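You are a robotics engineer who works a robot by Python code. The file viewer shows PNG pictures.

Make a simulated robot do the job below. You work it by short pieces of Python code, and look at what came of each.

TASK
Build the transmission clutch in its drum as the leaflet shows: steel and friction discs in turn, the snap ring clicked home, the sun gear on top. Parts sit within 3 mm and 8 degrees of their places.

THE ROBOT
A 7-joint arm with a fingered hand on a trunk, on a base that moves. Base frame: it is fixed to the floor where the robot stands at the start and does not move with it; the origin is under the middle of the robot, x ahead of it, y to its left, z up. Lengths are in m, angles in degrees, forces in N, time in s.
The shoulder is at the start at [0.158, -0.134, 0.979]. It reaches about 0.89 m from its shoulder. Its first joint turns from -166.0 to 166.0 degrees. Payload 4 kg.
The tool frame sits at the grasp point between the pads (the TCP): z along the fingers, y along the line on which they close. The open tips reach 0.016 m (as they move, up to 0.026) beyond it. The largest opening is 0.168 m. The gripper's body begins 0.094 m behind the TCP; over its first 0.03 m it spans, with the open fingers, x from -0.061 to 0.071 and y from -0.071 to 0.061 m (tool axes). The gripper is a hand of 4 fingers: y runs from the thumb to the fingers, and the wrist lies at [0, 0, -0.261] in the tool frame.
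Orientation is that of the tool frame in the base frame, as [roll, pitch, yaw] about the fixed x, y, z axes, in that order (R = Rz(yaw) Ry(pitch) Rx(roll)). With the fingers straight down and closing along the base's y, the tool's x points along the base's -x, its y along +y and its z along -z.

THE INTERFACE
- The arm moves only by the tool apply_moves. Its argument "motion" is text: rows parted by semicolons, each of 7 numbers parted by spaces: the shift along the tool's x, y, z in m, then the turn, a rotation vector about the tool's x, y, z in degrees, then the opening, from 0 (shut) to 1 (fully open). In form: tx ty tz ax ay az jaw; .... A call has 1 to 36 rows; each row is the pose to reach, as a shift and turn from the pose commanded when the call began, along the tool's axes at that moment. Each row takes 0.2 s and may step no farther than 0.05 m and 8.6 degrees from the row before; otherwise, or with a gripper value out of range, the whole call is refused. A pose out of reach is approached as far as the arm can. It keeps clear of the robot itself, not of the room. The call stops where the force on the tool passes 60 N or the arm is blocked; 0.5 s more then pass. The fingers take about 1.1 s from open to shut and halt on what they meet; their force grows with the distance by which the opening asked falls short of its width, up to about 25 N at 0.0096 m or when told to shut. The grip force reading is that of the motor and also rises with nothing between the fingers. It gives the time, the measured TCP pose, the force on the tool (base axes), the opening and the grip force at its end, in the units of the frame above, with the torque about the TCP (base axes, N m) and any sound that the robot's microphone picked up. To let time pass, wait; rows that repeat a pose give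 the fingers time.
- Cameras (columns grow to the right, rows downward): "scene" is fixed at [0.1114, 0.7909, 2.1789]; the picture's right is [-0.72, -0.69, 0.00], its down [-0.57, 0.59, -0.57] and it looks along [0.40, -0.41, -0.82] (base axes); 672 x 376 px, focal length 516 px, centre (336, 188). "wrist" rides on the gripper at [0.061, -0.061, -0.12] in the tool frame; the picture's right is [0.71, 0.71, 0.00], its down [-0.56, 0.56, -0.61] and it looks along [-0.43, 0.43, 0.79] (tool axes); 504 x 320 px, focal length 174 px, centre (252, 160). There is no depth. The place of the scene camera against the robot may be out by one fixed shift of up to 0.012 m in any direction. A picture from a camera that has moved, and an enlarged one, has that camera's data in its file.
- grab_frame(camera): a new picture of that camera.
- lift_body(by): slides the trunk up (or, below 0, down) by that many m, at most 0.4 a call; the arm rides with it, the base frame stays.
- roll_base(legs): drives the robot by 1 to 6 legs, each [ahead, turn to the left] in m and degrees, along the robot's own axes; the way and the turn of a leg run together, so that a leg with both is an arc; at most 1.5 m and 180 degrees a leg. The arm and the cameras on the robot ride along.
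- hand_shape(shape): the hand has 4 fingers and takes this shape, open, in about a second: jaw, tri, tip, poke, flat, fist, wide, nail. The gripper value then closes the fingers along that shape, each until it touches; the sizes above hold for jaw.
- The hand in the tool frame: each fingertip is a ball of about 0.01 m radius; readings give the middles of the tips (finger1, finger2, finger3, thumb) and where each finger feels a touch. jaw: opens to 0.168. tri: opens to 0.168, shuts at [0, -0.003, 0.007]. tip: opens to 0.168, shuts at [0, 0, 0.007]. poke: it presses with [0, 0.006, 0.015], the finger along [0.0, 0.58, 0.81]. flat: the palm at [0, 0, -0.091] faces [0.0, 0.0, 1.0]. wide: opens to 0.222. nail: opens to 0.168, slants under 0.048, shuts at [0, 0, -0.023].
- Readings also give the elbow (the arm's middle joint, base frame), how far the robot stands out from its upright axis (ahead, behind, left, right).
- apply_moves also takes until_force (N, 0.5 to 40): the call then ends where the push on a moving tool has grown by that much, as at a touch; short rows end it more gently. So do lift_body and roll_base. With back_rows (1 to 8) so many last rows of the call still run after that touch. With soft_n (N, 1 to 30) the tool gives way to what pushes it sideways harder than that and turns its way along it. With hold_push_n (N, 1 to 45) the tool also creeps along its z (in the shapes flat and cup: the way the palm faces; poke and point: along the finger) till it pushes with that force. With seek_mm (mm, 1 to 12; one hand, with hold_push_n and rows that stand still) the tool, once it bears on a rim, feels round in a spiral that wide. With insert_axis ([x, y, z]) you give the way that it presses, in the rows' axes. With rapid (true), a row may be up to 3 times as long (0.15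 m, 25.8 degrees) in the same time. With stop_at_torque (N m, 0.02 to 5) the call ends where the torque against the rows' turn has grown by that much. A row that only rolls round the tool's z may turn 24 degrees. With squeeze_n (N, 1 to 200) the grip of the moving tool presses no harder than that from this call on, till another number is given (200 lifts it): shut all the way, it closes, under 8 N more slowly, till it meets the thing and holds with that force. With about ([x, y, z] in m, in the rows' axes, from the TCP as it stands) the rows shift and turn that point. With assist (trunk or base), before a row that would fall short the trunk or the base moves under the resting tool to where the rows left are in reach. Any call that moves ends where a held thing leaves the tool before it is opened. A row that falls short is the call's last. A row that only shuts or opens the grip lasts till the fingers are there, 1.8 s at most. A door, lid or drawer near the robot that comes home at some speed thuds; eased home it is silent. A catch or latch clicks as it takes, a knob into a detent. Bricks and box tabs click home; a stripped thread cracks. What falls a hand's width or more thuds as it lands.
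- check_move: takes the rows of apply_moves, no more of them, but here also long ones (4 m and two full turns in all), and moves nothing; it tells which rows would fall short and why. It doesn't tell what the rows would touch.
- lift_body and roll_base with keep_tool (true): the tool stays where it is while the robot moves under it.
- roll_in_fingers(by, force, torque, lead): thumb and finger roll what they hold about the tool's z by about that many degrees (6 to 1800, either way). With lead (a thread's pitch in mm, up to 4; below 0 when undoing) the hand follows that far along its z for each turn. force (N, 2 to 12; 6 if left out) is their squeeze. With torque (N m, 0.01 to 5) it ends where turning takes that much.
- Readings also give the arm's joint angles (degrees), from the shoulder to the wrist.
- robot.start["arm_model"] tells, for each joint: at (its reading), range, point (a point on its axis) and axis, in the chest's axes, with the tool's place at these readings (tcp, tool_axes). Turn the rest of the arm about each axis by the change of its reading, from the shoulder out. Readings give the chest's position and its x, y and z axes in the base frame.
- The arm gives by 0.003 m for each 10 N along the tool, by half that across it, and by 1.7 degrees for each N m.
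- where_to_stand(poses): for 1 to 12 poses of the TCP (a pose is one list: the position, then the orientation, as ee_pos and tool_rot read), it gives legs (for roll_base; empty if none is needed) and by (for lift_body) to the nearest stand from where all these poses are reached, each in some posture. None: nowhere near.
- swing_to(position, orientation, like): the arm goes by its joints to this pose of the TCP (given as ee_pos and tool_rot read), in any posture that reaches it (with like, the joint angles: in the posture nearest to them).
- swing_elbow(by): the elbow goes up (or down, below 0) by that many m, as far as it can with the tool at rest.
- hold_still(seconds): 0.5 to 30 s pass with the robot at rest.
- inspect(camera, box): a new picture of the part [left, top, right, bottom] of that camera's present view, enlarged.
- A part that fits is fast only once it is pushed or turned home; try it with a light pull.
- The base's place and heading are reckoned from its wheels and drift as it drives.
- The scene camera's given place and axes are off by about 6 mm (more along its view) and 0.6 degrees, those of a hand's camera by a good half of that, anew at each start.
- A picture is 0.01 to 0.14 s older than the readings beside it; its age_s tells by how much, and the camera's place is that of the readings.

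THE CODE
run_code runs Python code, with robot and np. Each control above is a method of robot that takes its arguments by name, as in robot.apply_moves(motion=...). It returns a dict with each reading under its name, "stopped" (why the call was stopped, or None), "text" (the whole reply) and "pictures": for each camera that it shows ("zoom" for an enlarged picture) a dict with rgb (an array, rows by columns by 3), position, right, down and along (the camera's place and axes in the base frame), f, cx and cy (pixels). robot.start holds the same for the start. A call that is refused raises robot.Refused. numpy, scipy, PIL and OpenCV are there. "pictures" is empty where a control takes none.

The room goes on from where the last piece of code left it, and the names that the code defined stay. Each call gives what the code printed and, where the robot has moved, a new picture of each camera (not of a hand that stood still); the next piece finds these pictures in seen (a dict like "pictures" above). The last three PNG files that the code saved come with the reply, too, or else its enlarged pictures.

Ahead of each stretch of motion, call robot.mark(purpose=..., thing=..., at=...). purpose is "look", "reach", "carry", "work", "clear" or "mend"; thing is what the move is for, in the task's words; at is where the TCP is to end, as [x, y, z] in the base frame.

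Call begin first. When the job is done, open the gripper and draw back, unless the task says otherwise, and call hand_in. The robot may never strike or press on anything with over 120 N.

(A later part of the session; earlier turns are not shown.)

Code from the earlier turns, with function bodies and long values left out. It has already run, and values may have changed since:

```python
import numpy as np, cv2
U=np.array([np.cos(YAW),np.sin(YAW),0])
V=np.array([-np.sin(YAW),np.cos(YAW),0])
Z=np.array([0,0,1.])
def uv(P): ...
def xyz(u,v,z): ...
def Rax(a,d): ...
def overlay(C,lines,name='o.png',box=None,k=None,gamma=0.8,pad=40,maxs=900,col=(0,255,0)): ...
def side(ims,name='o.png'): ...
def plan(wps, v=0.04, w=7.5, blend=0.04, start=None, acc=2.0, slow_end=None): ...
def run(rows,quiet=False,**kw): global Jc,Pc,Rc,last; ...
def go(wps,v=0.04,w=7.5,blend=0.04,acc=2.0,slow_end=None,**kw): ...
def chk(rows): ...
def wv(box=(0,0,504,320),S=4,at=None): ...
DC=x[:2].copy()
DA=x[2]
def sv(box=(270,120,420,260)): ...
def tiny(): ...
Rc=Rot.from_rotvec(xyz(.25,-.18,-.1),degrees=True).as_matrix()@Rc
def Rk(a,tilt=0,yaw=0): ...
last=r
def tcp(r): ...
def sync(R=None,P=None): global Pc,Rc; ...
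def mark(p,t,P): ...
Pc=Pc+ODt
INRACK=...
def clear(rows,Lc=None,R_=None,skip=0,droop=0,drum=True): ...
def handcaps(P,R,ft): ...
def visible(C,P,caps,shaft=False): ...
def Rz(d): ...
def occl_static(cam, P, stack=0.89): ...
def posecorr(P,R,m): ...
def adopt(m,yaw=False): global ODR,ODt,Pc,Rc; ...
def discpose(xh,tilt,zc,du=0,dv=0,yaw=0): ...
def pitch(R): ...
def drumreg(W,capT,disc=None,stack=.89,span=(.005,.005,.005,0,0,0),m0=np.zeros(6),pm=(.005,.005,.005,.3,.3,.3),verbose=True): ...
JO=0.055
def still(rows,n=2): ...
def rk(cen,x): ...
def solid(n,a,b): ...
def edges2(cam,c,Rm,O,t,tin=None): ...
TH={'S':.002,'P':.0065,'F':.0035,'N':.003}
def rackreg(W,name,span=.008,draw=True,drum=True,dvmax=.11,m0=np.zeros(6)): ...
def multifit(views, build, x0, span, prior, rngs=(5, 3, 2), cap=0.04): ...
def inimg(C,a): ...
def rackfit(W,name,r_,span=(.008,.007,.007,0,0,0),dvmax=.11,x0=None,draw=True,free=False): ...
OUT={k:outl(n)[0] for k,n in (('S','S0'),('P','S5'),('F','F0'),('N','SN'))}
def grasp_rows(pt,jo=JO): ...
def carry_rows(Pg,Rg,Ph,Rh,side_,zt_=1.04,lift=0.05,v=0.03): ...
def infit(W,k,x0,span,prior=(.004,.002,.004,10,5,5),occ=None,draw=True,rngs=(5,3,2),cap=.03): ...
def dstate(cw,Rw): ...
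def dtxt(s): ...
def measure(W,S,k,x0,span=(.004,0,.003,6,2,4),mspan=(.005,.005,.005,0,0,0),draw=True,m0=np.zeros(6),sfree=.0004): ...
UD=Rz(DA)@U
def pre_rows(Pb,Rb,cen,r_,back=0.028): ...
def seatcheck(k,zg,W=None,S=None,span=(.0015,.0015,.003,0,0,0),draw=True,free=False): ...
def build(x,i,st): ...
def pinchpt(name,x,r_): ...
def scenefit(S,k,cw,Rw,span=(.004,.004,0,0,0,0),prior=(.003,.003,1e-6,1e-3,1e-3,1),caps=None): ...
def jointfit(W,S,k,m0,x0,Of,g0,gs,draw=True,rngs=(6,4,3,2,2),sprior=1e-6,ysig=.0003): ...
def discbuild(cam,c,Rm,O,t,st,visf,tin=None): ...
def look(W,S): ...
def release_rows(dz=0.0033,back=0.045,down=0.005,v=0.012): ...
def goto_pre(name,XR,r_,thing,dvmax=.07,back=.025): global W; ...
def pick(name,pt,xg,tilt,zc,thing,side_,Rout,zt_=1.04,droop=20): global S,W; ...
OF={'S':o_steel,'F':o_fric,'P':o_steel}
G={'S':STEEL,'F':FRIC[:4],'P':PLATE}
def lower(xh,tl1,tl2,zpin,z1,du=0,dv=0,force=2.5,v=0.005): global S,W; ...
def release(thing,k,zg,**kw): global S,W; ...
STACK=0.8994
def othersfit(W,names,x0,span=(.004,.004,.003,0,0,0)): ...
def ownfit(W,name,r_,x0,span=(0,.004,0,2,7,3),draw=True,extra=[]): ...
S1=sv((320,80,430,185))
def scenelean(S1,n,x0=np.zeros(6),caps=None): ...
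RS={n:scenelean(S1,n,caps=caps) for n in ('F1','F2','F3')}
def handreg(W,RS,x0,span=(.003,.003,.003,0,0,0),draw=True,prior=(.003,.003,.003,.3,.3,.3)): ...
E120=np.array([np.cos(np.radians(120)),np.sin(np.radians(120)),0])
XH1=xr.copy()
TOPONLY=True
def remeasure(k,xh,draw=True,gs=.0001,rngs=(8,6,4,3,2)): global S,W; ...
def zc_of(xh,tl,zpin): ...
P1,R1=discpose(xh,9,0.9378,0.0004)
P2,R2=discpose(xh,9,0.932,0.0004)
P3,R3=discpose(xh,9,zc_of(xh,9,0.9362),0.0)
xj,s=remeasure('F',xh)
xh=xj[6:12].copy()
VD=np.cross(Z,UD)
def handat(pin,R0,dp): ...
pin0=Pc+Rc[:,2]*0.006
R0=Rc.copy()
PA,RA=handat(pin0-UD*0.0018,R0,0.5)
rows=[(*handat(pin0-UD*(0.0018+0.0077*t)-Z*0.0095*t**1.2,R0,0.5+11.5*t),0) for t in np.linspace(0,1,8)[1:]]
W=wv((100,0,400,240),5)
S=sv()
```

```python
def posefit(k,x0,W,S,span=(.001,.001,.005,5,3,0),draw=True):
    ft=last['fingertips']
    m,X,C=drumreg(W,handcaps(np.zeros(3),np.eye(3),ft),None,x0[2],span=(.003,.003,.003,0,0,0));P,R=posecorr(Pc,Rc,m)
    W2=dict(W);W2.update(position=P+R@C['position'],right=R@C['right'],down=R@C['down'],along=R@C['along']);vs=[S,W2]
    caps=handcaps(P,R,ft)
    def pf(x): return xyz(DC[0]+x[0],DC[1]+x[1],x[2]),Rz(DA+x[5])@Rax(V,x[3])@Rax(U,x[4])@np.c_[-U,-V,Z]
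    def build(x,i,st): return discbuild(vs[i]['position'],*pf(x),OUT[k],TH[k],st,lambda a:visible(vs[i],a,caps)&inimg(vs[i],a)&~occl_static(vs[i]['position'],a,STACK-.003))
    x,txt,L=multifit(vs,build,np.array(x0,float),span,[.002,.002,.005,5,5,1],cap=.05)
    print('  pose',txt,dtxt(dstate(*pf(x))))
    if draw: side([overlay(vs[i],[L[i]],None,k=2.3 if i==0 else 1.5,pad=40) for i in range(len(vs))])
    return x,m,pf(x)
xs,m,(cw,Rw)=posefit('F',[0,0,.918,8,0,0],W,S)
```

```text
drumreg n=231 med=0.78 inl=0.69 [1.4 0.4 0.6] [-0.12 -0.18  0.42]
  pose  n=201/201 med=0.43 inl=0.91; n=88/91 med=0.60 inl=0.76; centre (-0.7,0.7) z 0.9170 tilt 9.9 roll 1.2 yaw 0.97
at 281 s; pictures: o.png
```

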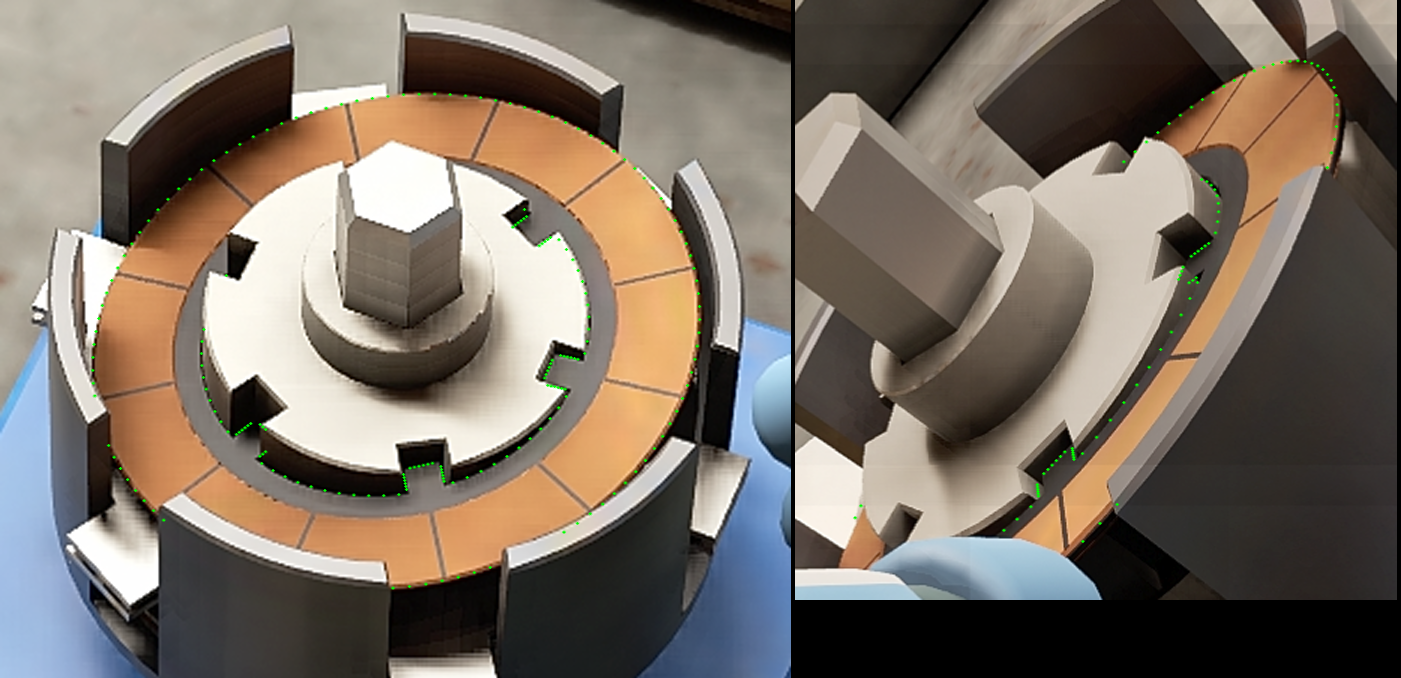

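```python
adopt(m)
pA=xyz(0.598,DC[1]-0.0005,0.956); pB=xyz(0.6267,DC[1]-0.0004,0.963); pC=xyz(0.6267,DC[1]-0.0004,0.947)
mark('mend','friction disc 2',pC)
r=go([(pA,Rc,JO),(pB,Rc,JO)],v=0.018,blend=0.012,acc=1,slow_end=1,squeeze_n=200)
r=go([(pC,Rc,JO)],v=0.004,acc=1,slow_end=1,until_force=6)
W=wv((100,0,400,240),5); S=sv(); look(W,S)
```

```text
F [-0.1 -0.4 -0.4] T [-0.02 -0.03  0.02] w 0.0087 g 0.0 q [-62, 98, 37, 124, -49, -43, 132]
   cam-tcp [ 0.6264 -0.1164  0.9627] err mm [-0.3  1.  -0.3] deg [-0.03 -0.53  0.43]
F [-0.4  0.5  5.7] T [-0.01  0.04 -0.01] w 0.0084 g 0.1 q [-62, 98, 40, 123, -50, -44, 130] | touch: [None, [-0.0002, 0.0202, 0.0046], None, None]
   cam-tcp [ 0.6258 -0.1164  0.9516] err mm [-0.9  1.   4.6] deg [-0.19 -0.52  0.47]
at 284 s; pictures: scene, wrist, o.png
```

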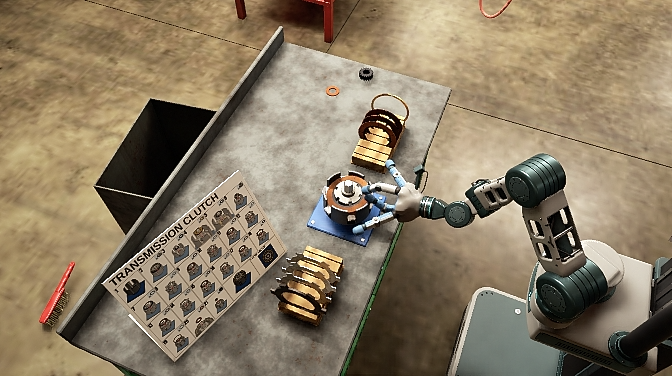

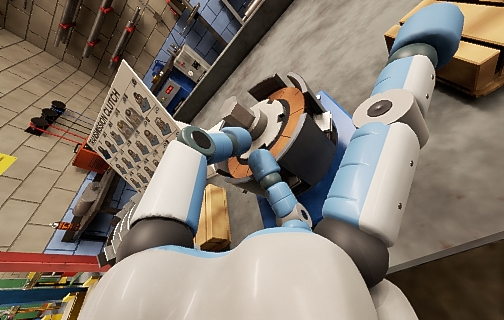

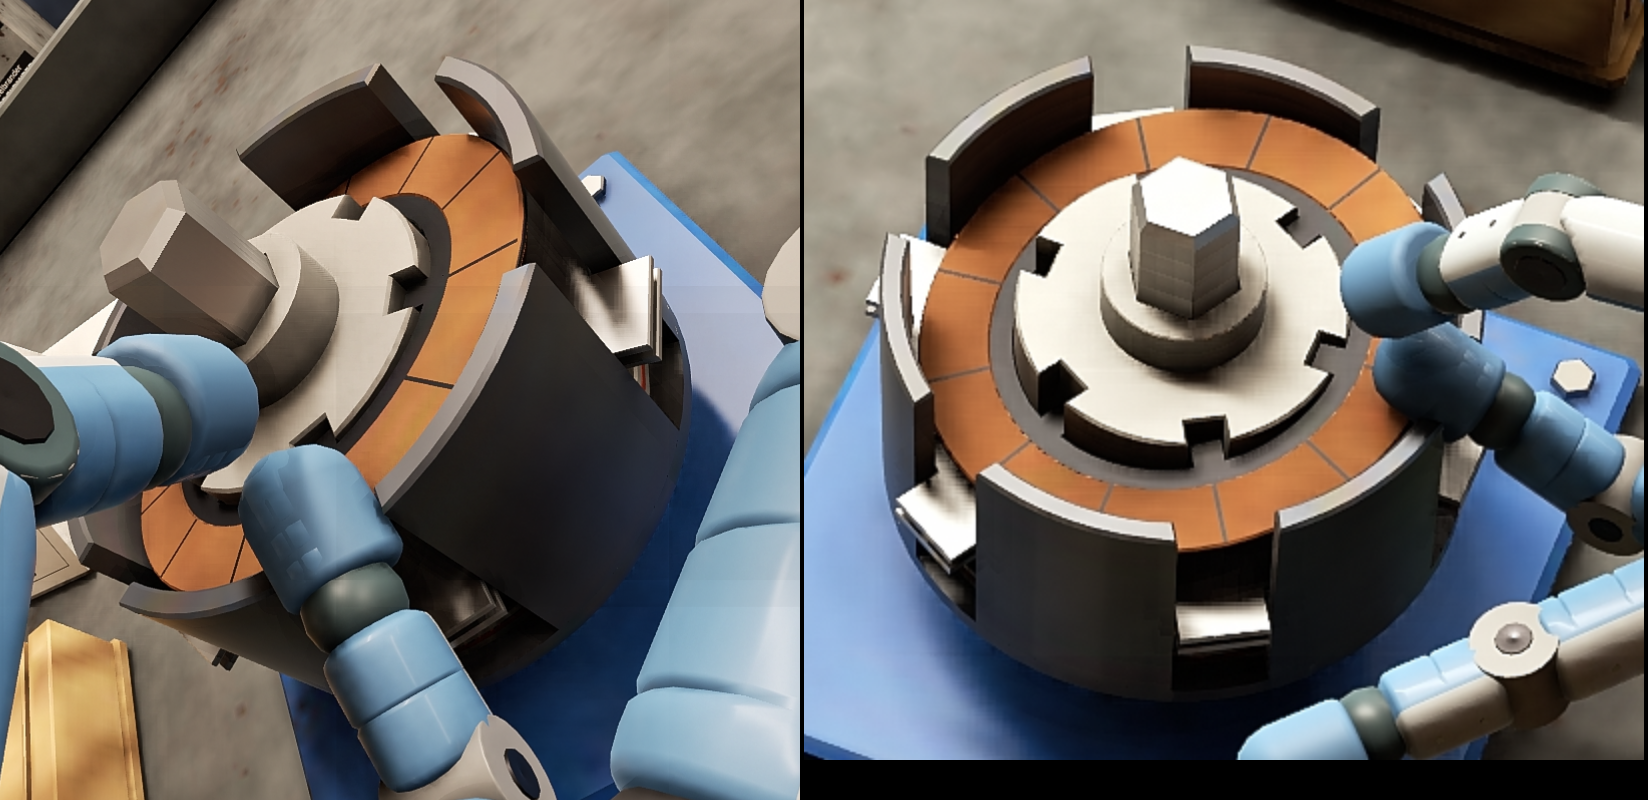

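```python
Pcmd=Pc.copy()
Pm,Rm_=tcp(last); Pc=Pm.copy()
xs2,m2,(cw,Rw)=posefit('F',xs,W,S,span=(.001,.001,.003,4,3,0))
Pc=Pcmd
```

```text
drumreg n=171 med=0.67 inl=0.75 [-0.3 -0.9 -1.1] [-0.06 -0.09 -0.02]
  pose  n=183/183 med=0.73 inl=0.67; n=118/128 med=0.77 inl=0.69; centre (0.1,0.6) z 0.9165 tilt 10.4 roll 4.1 yaw 2.26
at 284 s; pictures: o.png
```

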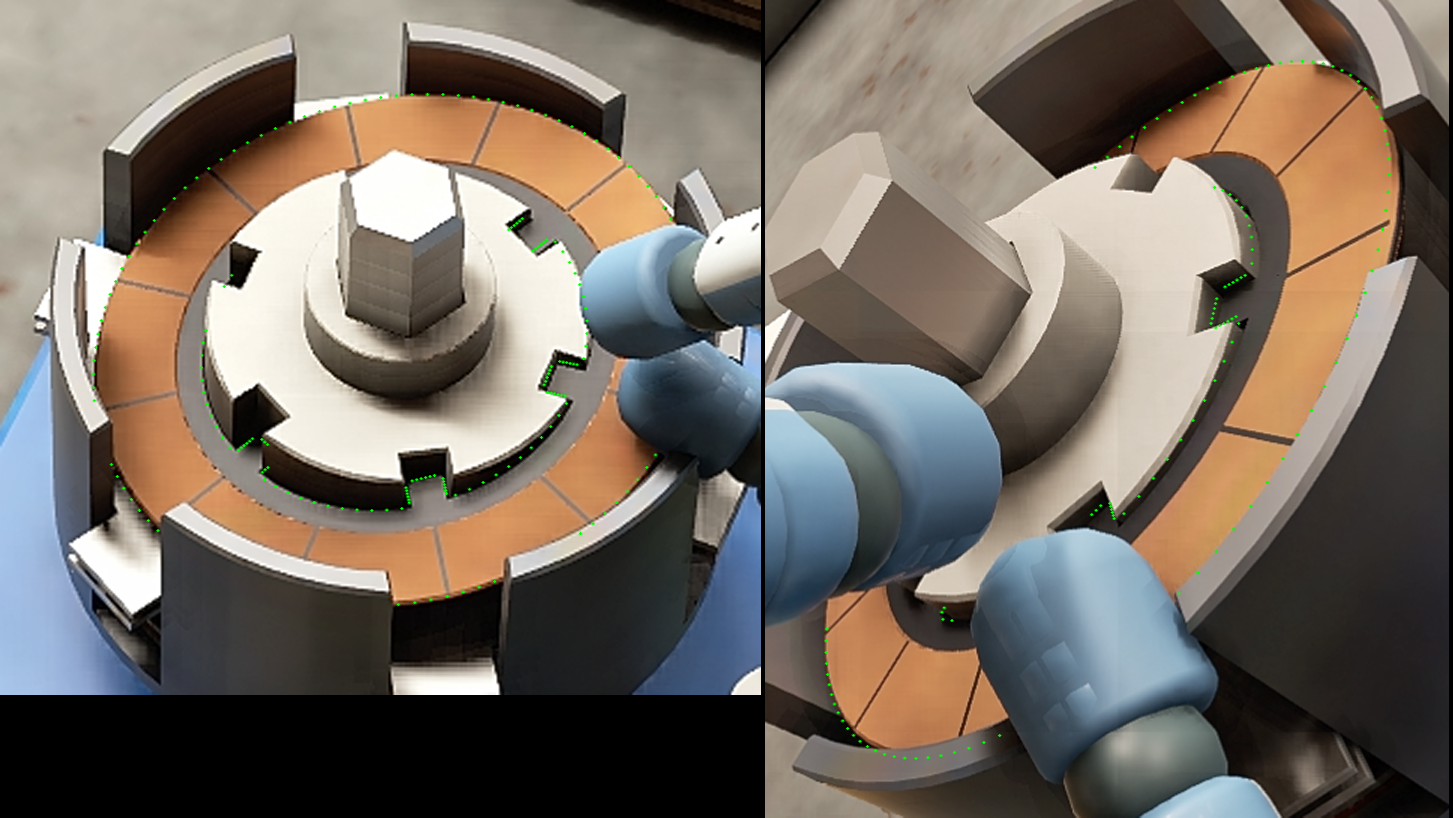

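```python
pD=Pc-Z*0.006-V*0.002
r=go([(pD,Rc,JO)],v=0.002,acc=1,slow_end=1,until_force=8)
W=wv((100,0,400,240),5); S=sv(); look(W,S)
```

```text
F [ 0.3 -0.   0.3] T [0.01 0.02 0.  ] w 0.0087 g 0.2 q [-62, 99, 42, 122, -51, -44, 129]
   cam-tcp [ 0.6272 -0.1193  0.9424] err mm [0.5 0.1 1.4] deg [-0.13 -0.22  0.45]
at 285 s; pictures: scene, wrist, o.png
```

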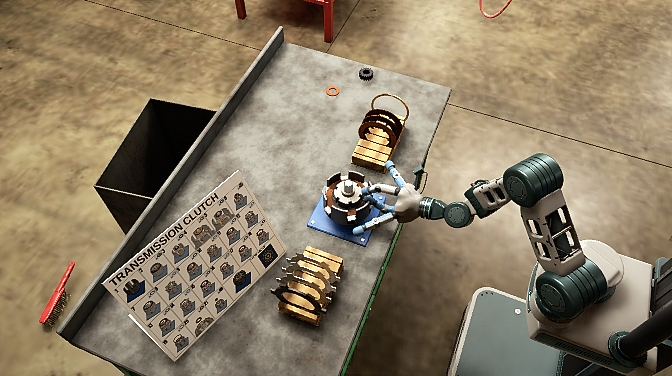

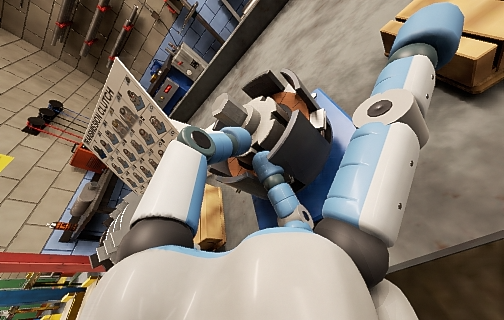

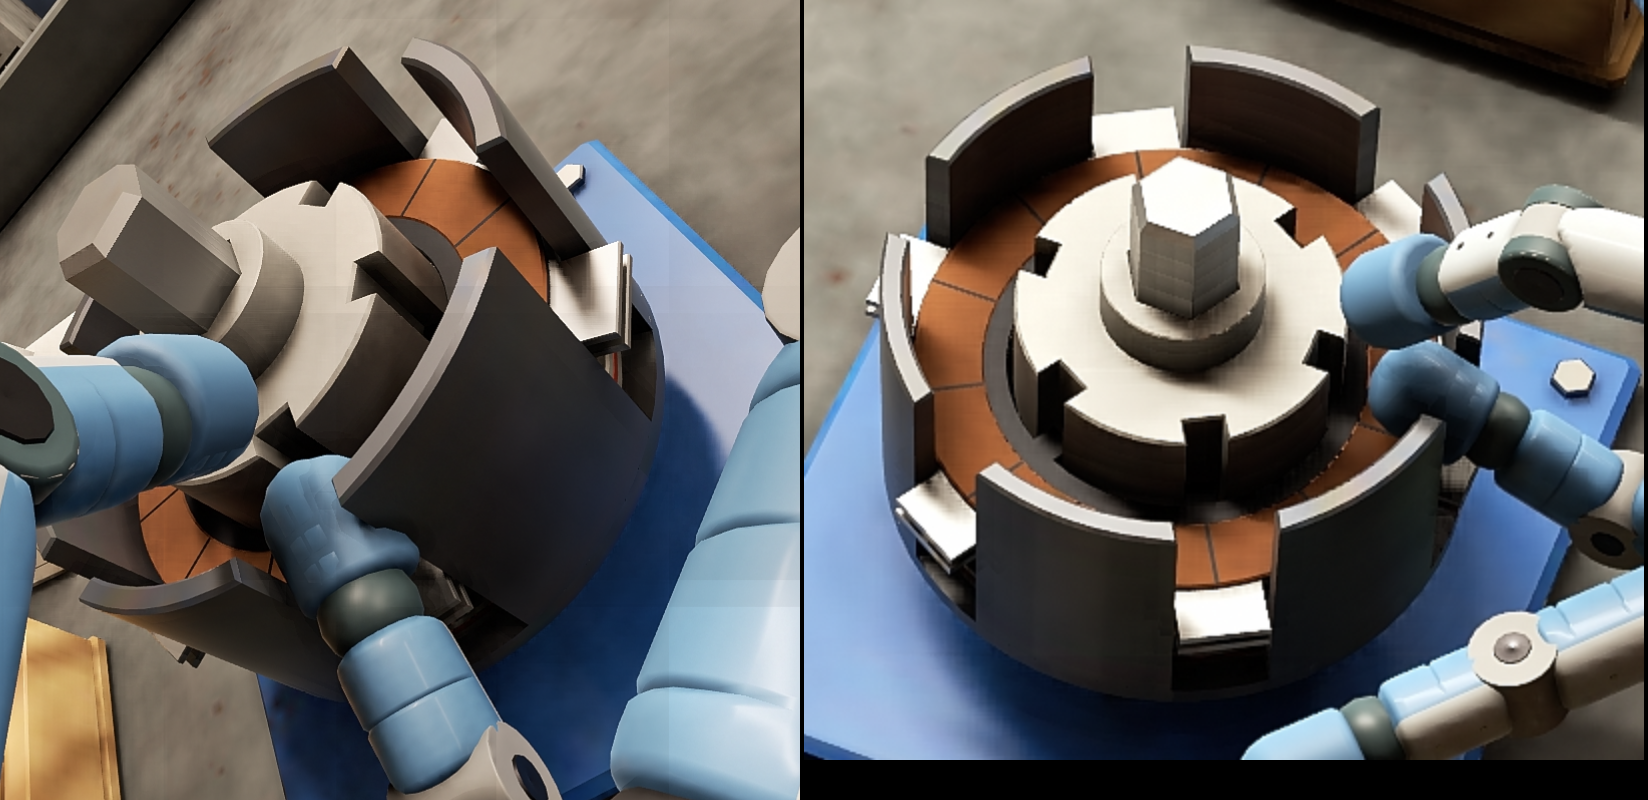

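```python
xs,m=seatcheck('F',0.9007,W,S,draw=False)
STACK=0.902
def goto_pre2(name,XH,r_,thing,others,back=.025,lead=None,box=None):
    global W,S1,RS,TOPONLY
    TOPONLY=False
    S1=sv(box or ((250,215,370,330) if name[0]=='S' and name!='SN' else (320,80,430,185)))
    caps=handcaps(Pc,Rc,last['fingertips'])
    RS={n:scenelean(S1,n,caps=caps) for n in [name]+others}
    c,Rm=rk(INRACK[name][0],RS[name][0]); pt=c+Rm@E120*r_+xyz(*XH[:3])
    cen=uv(pt-Rk(0)@E120*r_)
    rows=(lead or [])+pre_rows(lead[-1][0] if lead else Pc,Rc,cen,r_,back); clear(rows,skip=len(lead or [])); chk(rows)
    mark('reach',thing,pt)
    r=run(still(rows,2),squeeze_n=200)
    W=wv((100,0,400,240),5)
    xr,pf_=handreg(W,RS,XH)
    c,Rm=pf_(name); pt=c+Rm@E120*r_; print('  pinch in tool',((pt-Pc)@Rc*1000).round(1))
    TOPONLY=True
    return xr,pt
lead=plan([(Pc-UD*0.035+Z*0.008,Rc,JO)],v=0.015,acc=1,slow_end=0.01)
XH2=np.r_[-.001,-.002,-.0015,0,0,0]
XH2,pt=goto_pre2('S2',XH2,.0725,'steel disc 3',['S3','S4'],lead=lead)
```

```text
drumreg n=168 med=0.63 inl=0.80 [-0.7 -0.9  0.6] [-0.19  0.21 -0.08]
  seat  n=138/142 med=0.46 inl=0.90; n=62/73 med=0.61 inl=0.76; centre (0.6,0.7) z 0.8996 tilt -0.9 roll 0.2 yaw 0.27
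S2  n=288/288 med=0.35 inl=0.87; [-0.2  2.2 -0. ] [0.13 0.12 0.02]
S3  n=290/290 med=0.31 inl=0.87; [-0.1  0.9 -0. ] [0.01 1.08 0.02]
S4  n=302/302 med=0.30 inl=0.87; [-0.   0.9  0. ] [0.09 1.04 0.06]
clear hand 22@17 rows 18
check: every row is in reach
F [ 0.8  0.7 -0.3] T [0.02 0.02 0.01] w 0.0087 g 0.1 q [-66, 50, 28, 84, 10, 38, 97]
   cam-tcp [0.6336 0.1358 0.9888] err mm [-2.  -0.5 -0.4] deg [-0.08 -0.21  0.5 ]
  hand  n=775/777 med=0.46 inl=0.85; [-0.2 -3.1 -2. ] [0.28 0.45 0.18]
  pinch in tool [ 0.2  0.9 32.8]
at 289 s; pictures: scene, wrist, o.png
```

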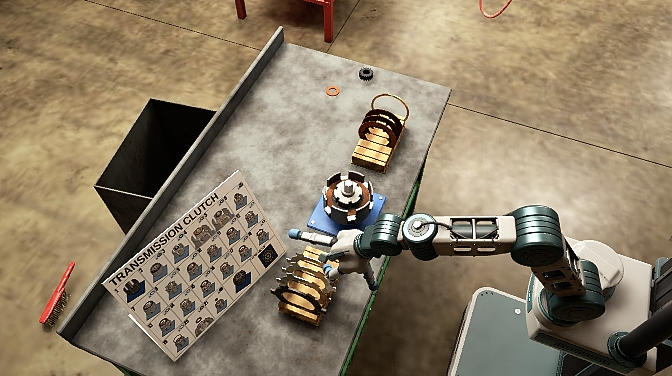

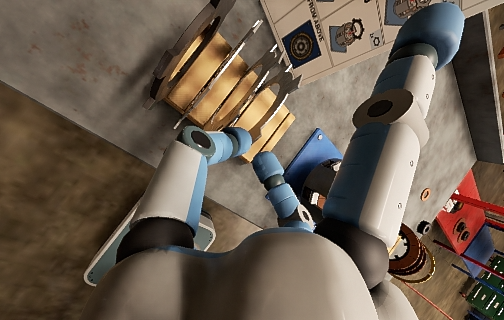

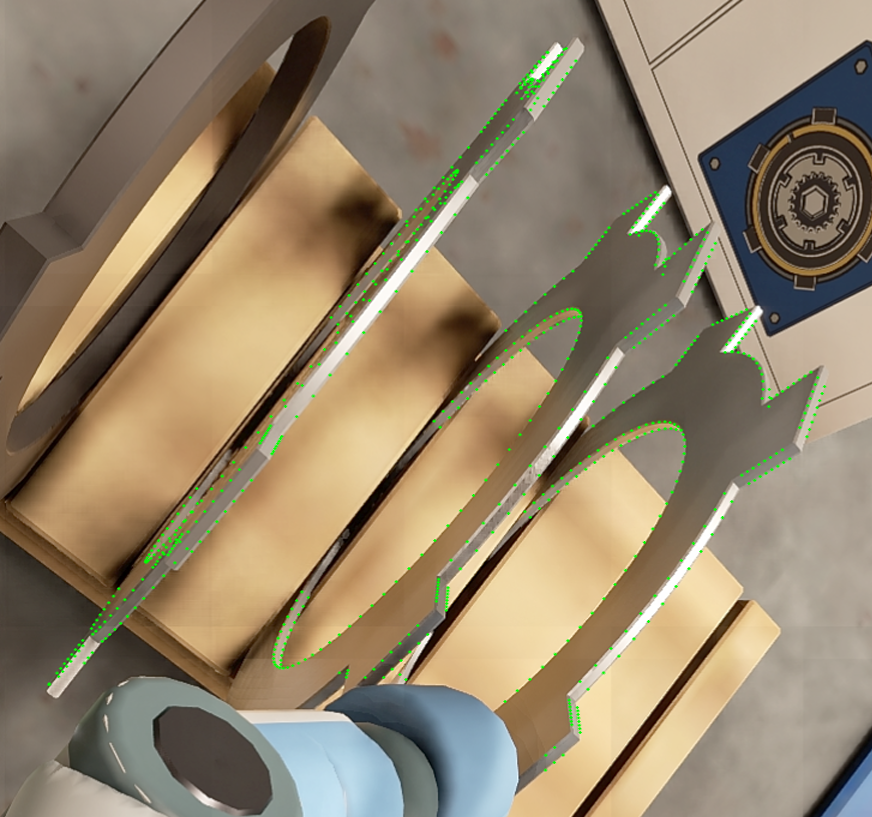

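```python
XS=np.array([-.0062,0,.0698,11.5,-1,4.9])
def hovermeasure(k,X,span=(.003,0,.003,4,0,3),draw=False):
    m,xh,s=measure(W,S,k,X,span=span,draw=False,sfree=.002)
    xj,s=jointfit(W,S,k,m,xh[:6],OF[k],G[k],[.0001]*len(G[k]),sprior=.001,ysig=.002,draw=draw)
    if not draw: tiny()
    return xj,s
if pick('S2',pt,XS,9,0.957,'steel disc 3',-1,.079):
    xj,s=hovermeasure('S',XS,draw=True)
```

```text
clear hand 35@20 disc 31@20 rows 21
check: every row is in reach
F [ 0.2 -0.  -0. ] T [-0.01  0.    0.  ] w 0.0001 g 25.4 q [-68, 53, 34, 80, 9, 37, 97] | touch: [None, [-0.0001, 0.0017, 0.006], None, [0.0, -0.0014, 0.0051]]
   cam-tcp [0.6485 0.1353 0.9674] err mm [-0.2 -0.2  0.4] deg [-0.03 -0.2   0.47]
   tips [0.0008, 0.0076, 0.0064] [0.0007, -0.0074, 0.0051]
F [ 0.1 -0.1 -1.3] T [ 0.    0.09 -0.01] w 0.0002 g 24.7 q [-84, 119, 62, 104, -71, -58, 114] | touch: [None, [-0.0001, 0.0013, 0.0072], None, [-0.0002, -0.0019, 0.004]]
   cam-tcp [ 0.6144 -0.1174  0.9685] err mm [-0.6 -0.2  0.8] deg [-0.16 -0.29  0.22]
   tips [-0.0001, 0.0071, 0.0063] [-0.0001, -0.0077, 0.0058]
  drumreg n=136 med=0.46 inl=0.83 [-1.7 -0.7 -0.4] [-0.03  0.   -0.08]
  scene only  n=286/286 med=0.26 inl=0.99; [-8.  -0.3 68.8] [12.76 -1.73  5.7 ]
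  both  n=160/162 med=0.63 inl=0.81; n=286/286 med=0.27 inl=0.99; [-8.  -0.2 69.3] [12.71 -1.68  5.78] scene shift [-0.5 -0.1]
   centre (-2.3,1.1) z 0.9553 tilt 10.3 roll 0.4 yaw 0.91
  joint  n=160/162 med=0.58 inl=0.80; n=286/286 med=0.24 inl=0.99; n=142/142 med=0.50 inl=0.83; n=193/194 med=0.45 inl=0.84;
   m [-1.8 -0.6 -0.4] [-0.08 -0.   -0.2 ] held [-8.  -0.2 69.1] [12.72 -1.67  5.89] rest [-0.23  0.12  2.   -0.   66.01 47.3  10.97 78.39]
    centre (-2.6,1.0) z 0.9554 tilt 10.3 roll 0.5 yaw 0.90
at 297 s; pictures: scene, wrist, o.png
```

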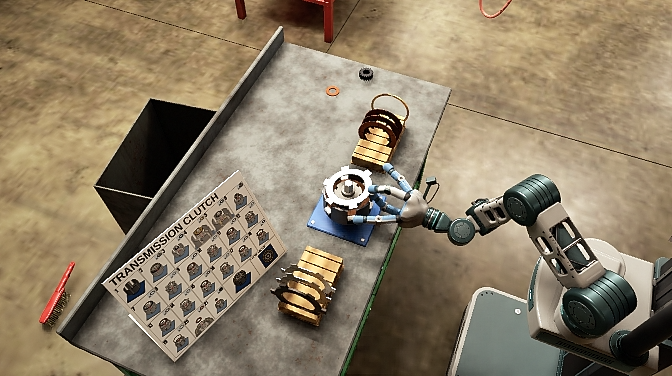

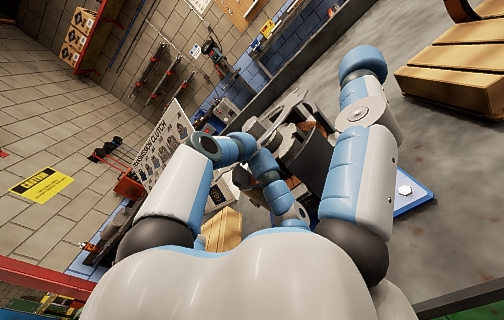

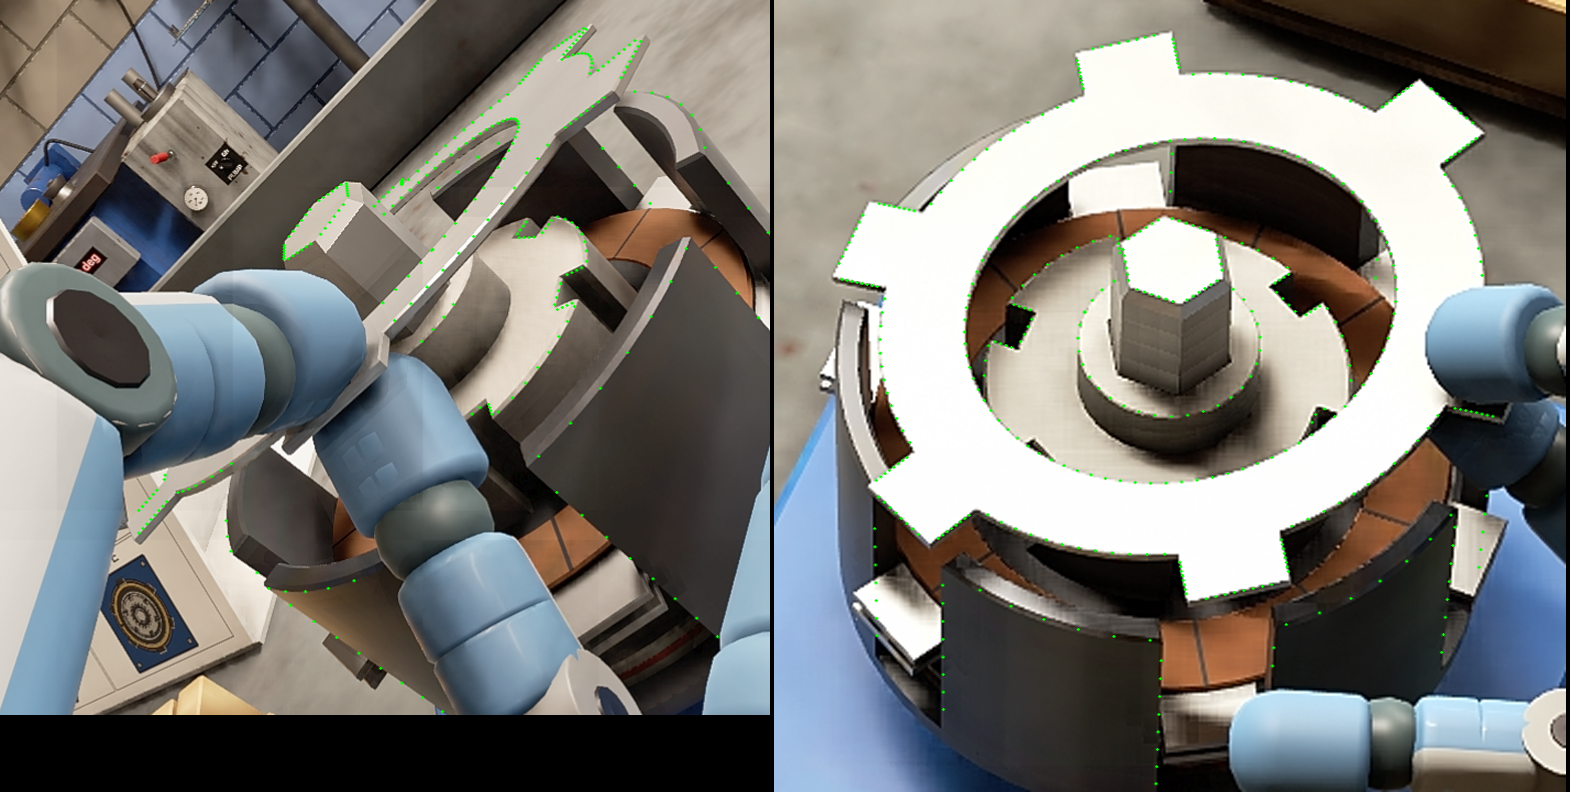

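```python
def approach(k,xj,tl,zc,du=0):
    adopt(xj[:6]); xh=xj[6:12].copy()
    P1,R1=discpose(xh,tl,zc,du)
    r=run(still(plan([(P1,R1,0)],v=0.007,w=2,acc=1,slow_end=1),3),quiet=True)
    return remeasure(k,xh,draw=False)
xj,s=approach('S',xj,9,0.9495)
if np.hypot(s[0],s[1])<1.6 and abs(s[5])<0.8:
    adopt(xj[:6]); xh=xj[6:12].copy()
    r=lower(xh,9,9,0.9292,0.947)
```

```text
joint  n=160/163 med=0.56 inl=0.79; n=286/286 med=0.25 inl=1.00; n=130/130 med=0.46 inl=0.75; n=203/204 med=0.47 inl=0.87;
   m [ 0.4  0.5 -0.7] [0.15 0.22 0.06] held [-8.1 -0.2 69.1] [12.67 -1.61  6.03] rest [-0.2   0.19  2.   -0.   66.02 47.3  10.94 78.38]
    centre (0.4,0.7) z 0.9485 tilt 9.2 roll -0.2 yaw 0.19
F [-0.8  0.4 -0.4] T [0.   0.12 0.03] w 0.0002 g 25.2 q [-86, 119, 71, 95, -74, -61, 111] STOP stopped in row 7: the force on the tool changed by as much as was asked; th | touch: [None, [0.0003, 0.0015, 0.0069], None, [0.0003, -0.0017, 0.0034]]
   cam-tcp [ 0.6157 -0.1171  0.9296] err mm [0.  0.5 1. ] deg [-0.33 -0.13  0.77]
at 300 s; pictures: scene, wrist, o.png
```

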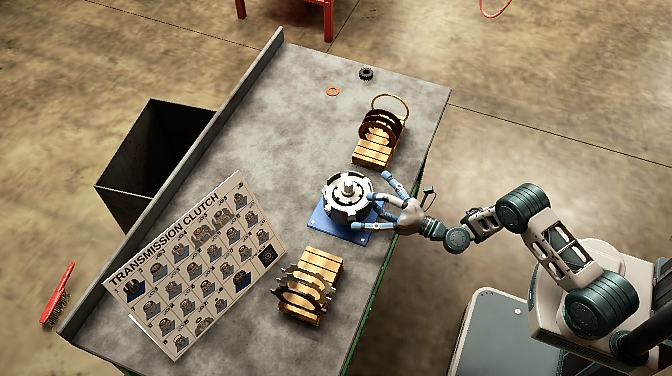

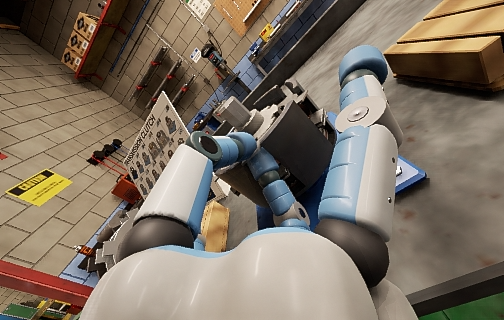

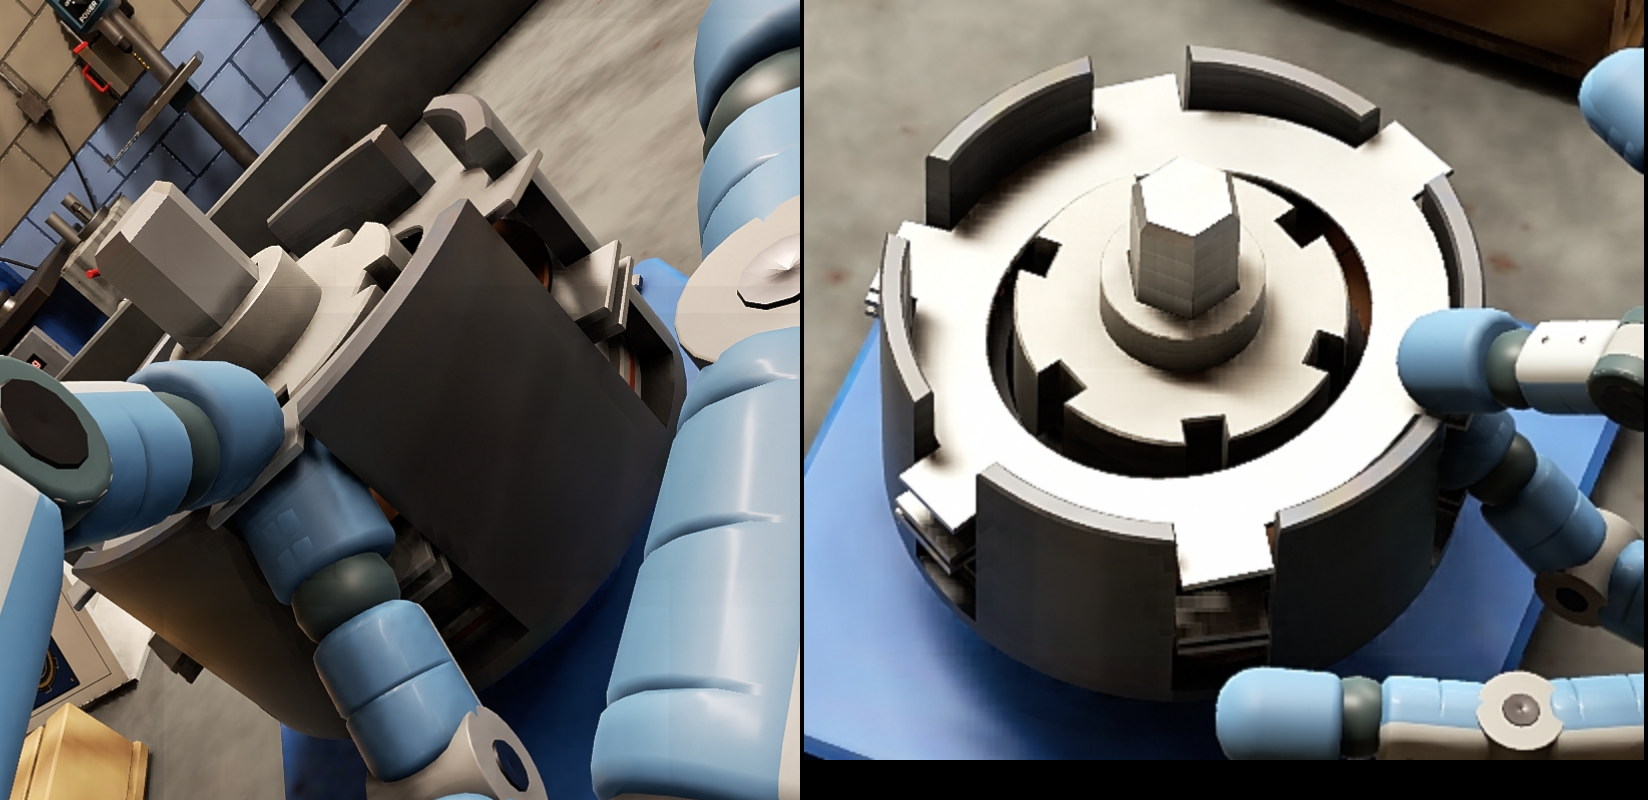

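```python
xs=release('steel disc 3','S',0.9029,dz=0.004,down=0.003,back=0.036)
flat=abs(xs[2]-0.9029)<0.0012 and abs(xs[3])<1 and abs(xs[4])<1
print(flat)
```

```text
check: every row is in reach
F [-0.3 -0.1  0.5] T [-0.01  0.    0.01] w 0.0096 g 0.1 q [-98, 132, 71, 96, -74, -61, 110]
   cam-tcp [ 0.5796 -0.1179  0.9308] err mm [-0.  -0.6  0.2] deg [ 0.1  -0.26 -0.15]
  drumreg n=203 med=0.87 inl=0.63 [-0.2 -0.6  0.3] [ 0.14  0.39 -0.33]
  seat  n=228/228 med=0.34 inl=0.92; n=65/74 med=0.56 inl=0.68; centre (0.3,0.1) z 0.9032 tilt 0.2 roll 0.1 yaw 0.02
True
at 301 s; pictures: scene, wrist, seat.png
```

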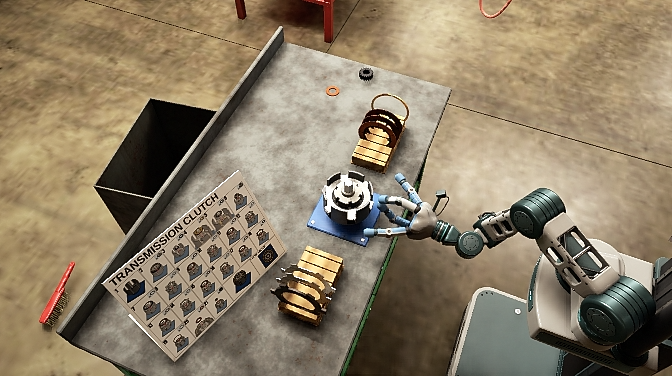

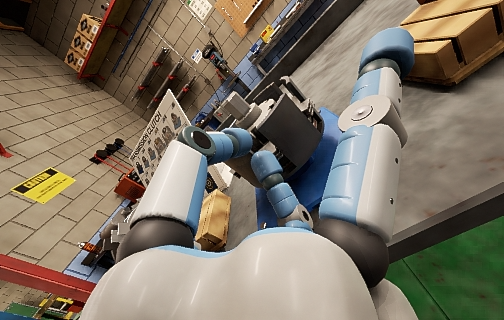

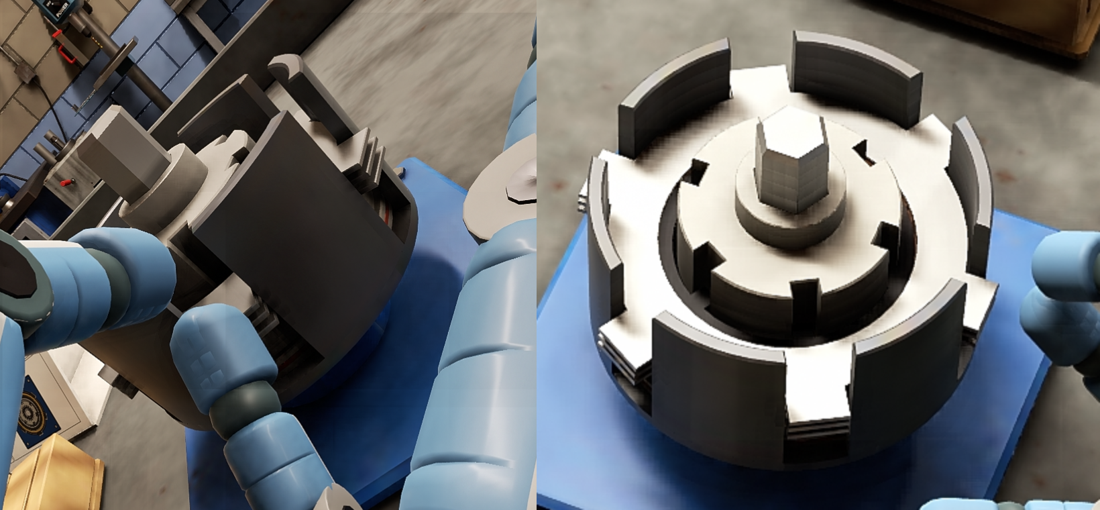

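```python
STACK=0.9041
XH1,pt=goto_pre2('F2',XH1,.061,'friction disc 3',['F3','F4'])
```

```text
F2  n=295/295 med=0.42 inl=0.85; [-0.1 -0.5  0. ] [0.17 1.54 0.12]
F3  n=198/198 med=0.48 inl=0.92; [-0.  1. -0.] [-0.17 -0.33 -0.14]
F4  n=171/171 med=0.40 inl=0.87; [0.3 0.6 0. ] [-0.54 -2.29 -0.12]
clear hand 23@16 rows 17
check: every row is in reach
F [ 0.4  0.1 -0.4] T [-0.03  0.01 -0.01] w 0.0098 g 0.0 q [-31, 80, 48, 56, -37, 50, 75]
   cam-tcp [ 0.6455 -0.3835  0.9685] err mm [-0.9 -1.1  0.2] deg [ 0.18 -0.58 -0.29]
  hand  n=536/538 med=0.58 inl=0.79; [ 0.9  3.2 -1.4] [-0.04  0.96  1.01]
  pinch in tool [ 0.6 -3.8 33.1]
at 305 s; pictures: scene, wrist, o.png
```

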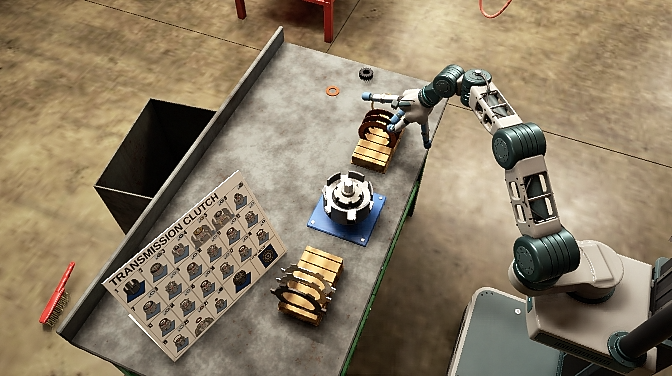

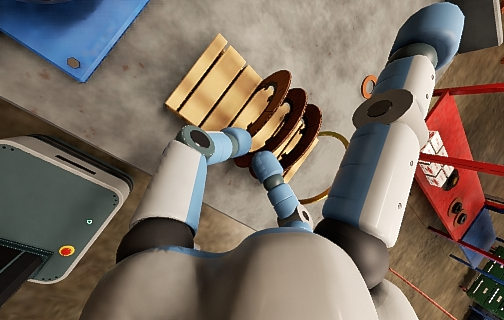

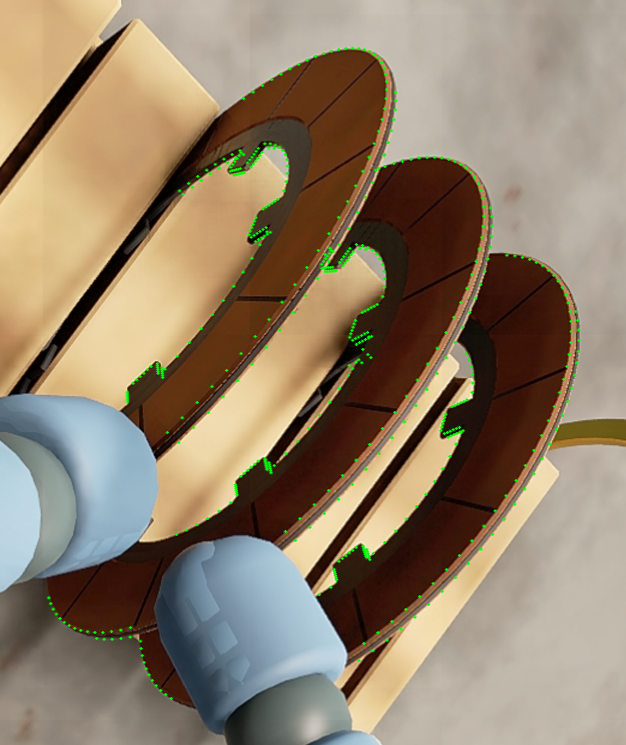

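```python
XF=np.array([-.0019,0,.0585,5,0,2.3])
if pick('F2',pt,XF,9,0.955,'friction disc 3',0,.066,droop=10):
    xj,s=hovermeasure('F',XF,draw=True)
```

```text
clear hand 31@19 disc 33@16 rows 20
check: every row is in reach
F [0.  0.2 0.1] T [0.01 0.04 0.02] w 0.0028 g 24.4 q [-31, 78, 50, 55, -34, 48, 73] | touch: [None, [0.0002, 0.0011, 0.0061], None, [0.0001, -0.0022, 0.0054]]
   cam-tcp [ 0.6598 -0.3799  0.9472] err mm [-0.3 -1.5  1.2] deg [ 0.17 -0.59 -0.34]
   tips [0.0004, 0.0064, 0.0046] [0.0001, -0.0077, 0.0053]
F [-0.2 -0.2 -1.4] T [0.01 0.04 0.04] w 0.0029 g 24.9 q [-69, 106, 51, 116, -66, -52, 117] | touch: [None, [0.0001, 0.0019, 0.0067], None, [0.0003, -0.0021, 0.0035]]
   cam-tcp [ 0.6282 -0.1178  0.9646] err mm [ 1.8 -1.  -0. ] deg [ 0.23 -0.21 -0.3 ]
   tips [0.0004, 0.0064, 0.0046] [0.0001, -0.0077, 0.0053]
  drumreg n=119 med=0.39 inl=0.82 [ 1.2 -0.6  1.2] [ 0.29  0.07 -0.68]
  scene only  n=281/281 med=0.33 inl=0.86; [-3.8 -0.6 57.8] [ 5.51 -0.39  2.99]
  both  n=150/151 med=0.60 inl=0.89; n=281/281 med=0.31 inl=0.85; [-3.3  0.2 58.5] [ 5.24 -0.39  3.01] scene shift [-0.5  0.1]
   centre (1.2,0.1) z 0.9556 tilt 9.3 roll -0.0 yaw 0.08
  joint  n=151/152 med=0.53 inl=0.87; n=281/281 med=0.28 inl=0.88; n=125/129 med=0.36 inl=0.79; n=180/181 med=0.46 inl=0.84;
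   m [ 1.2 -0.7  1.3] [ 0.31  0.16 -0.68] held [-3.3  0.2 58.4] [ 5.24 -0.42  2.99] rest [-0.35  0.19  2.6  -0.   65.   41.48  4.02 34.8 ]
    centre (1.1,-0.0) z 0.9557 tilt 9.4 roll -0.0 yaw 0.07
at 313 s; pictures: scene, wrist, o.png
```

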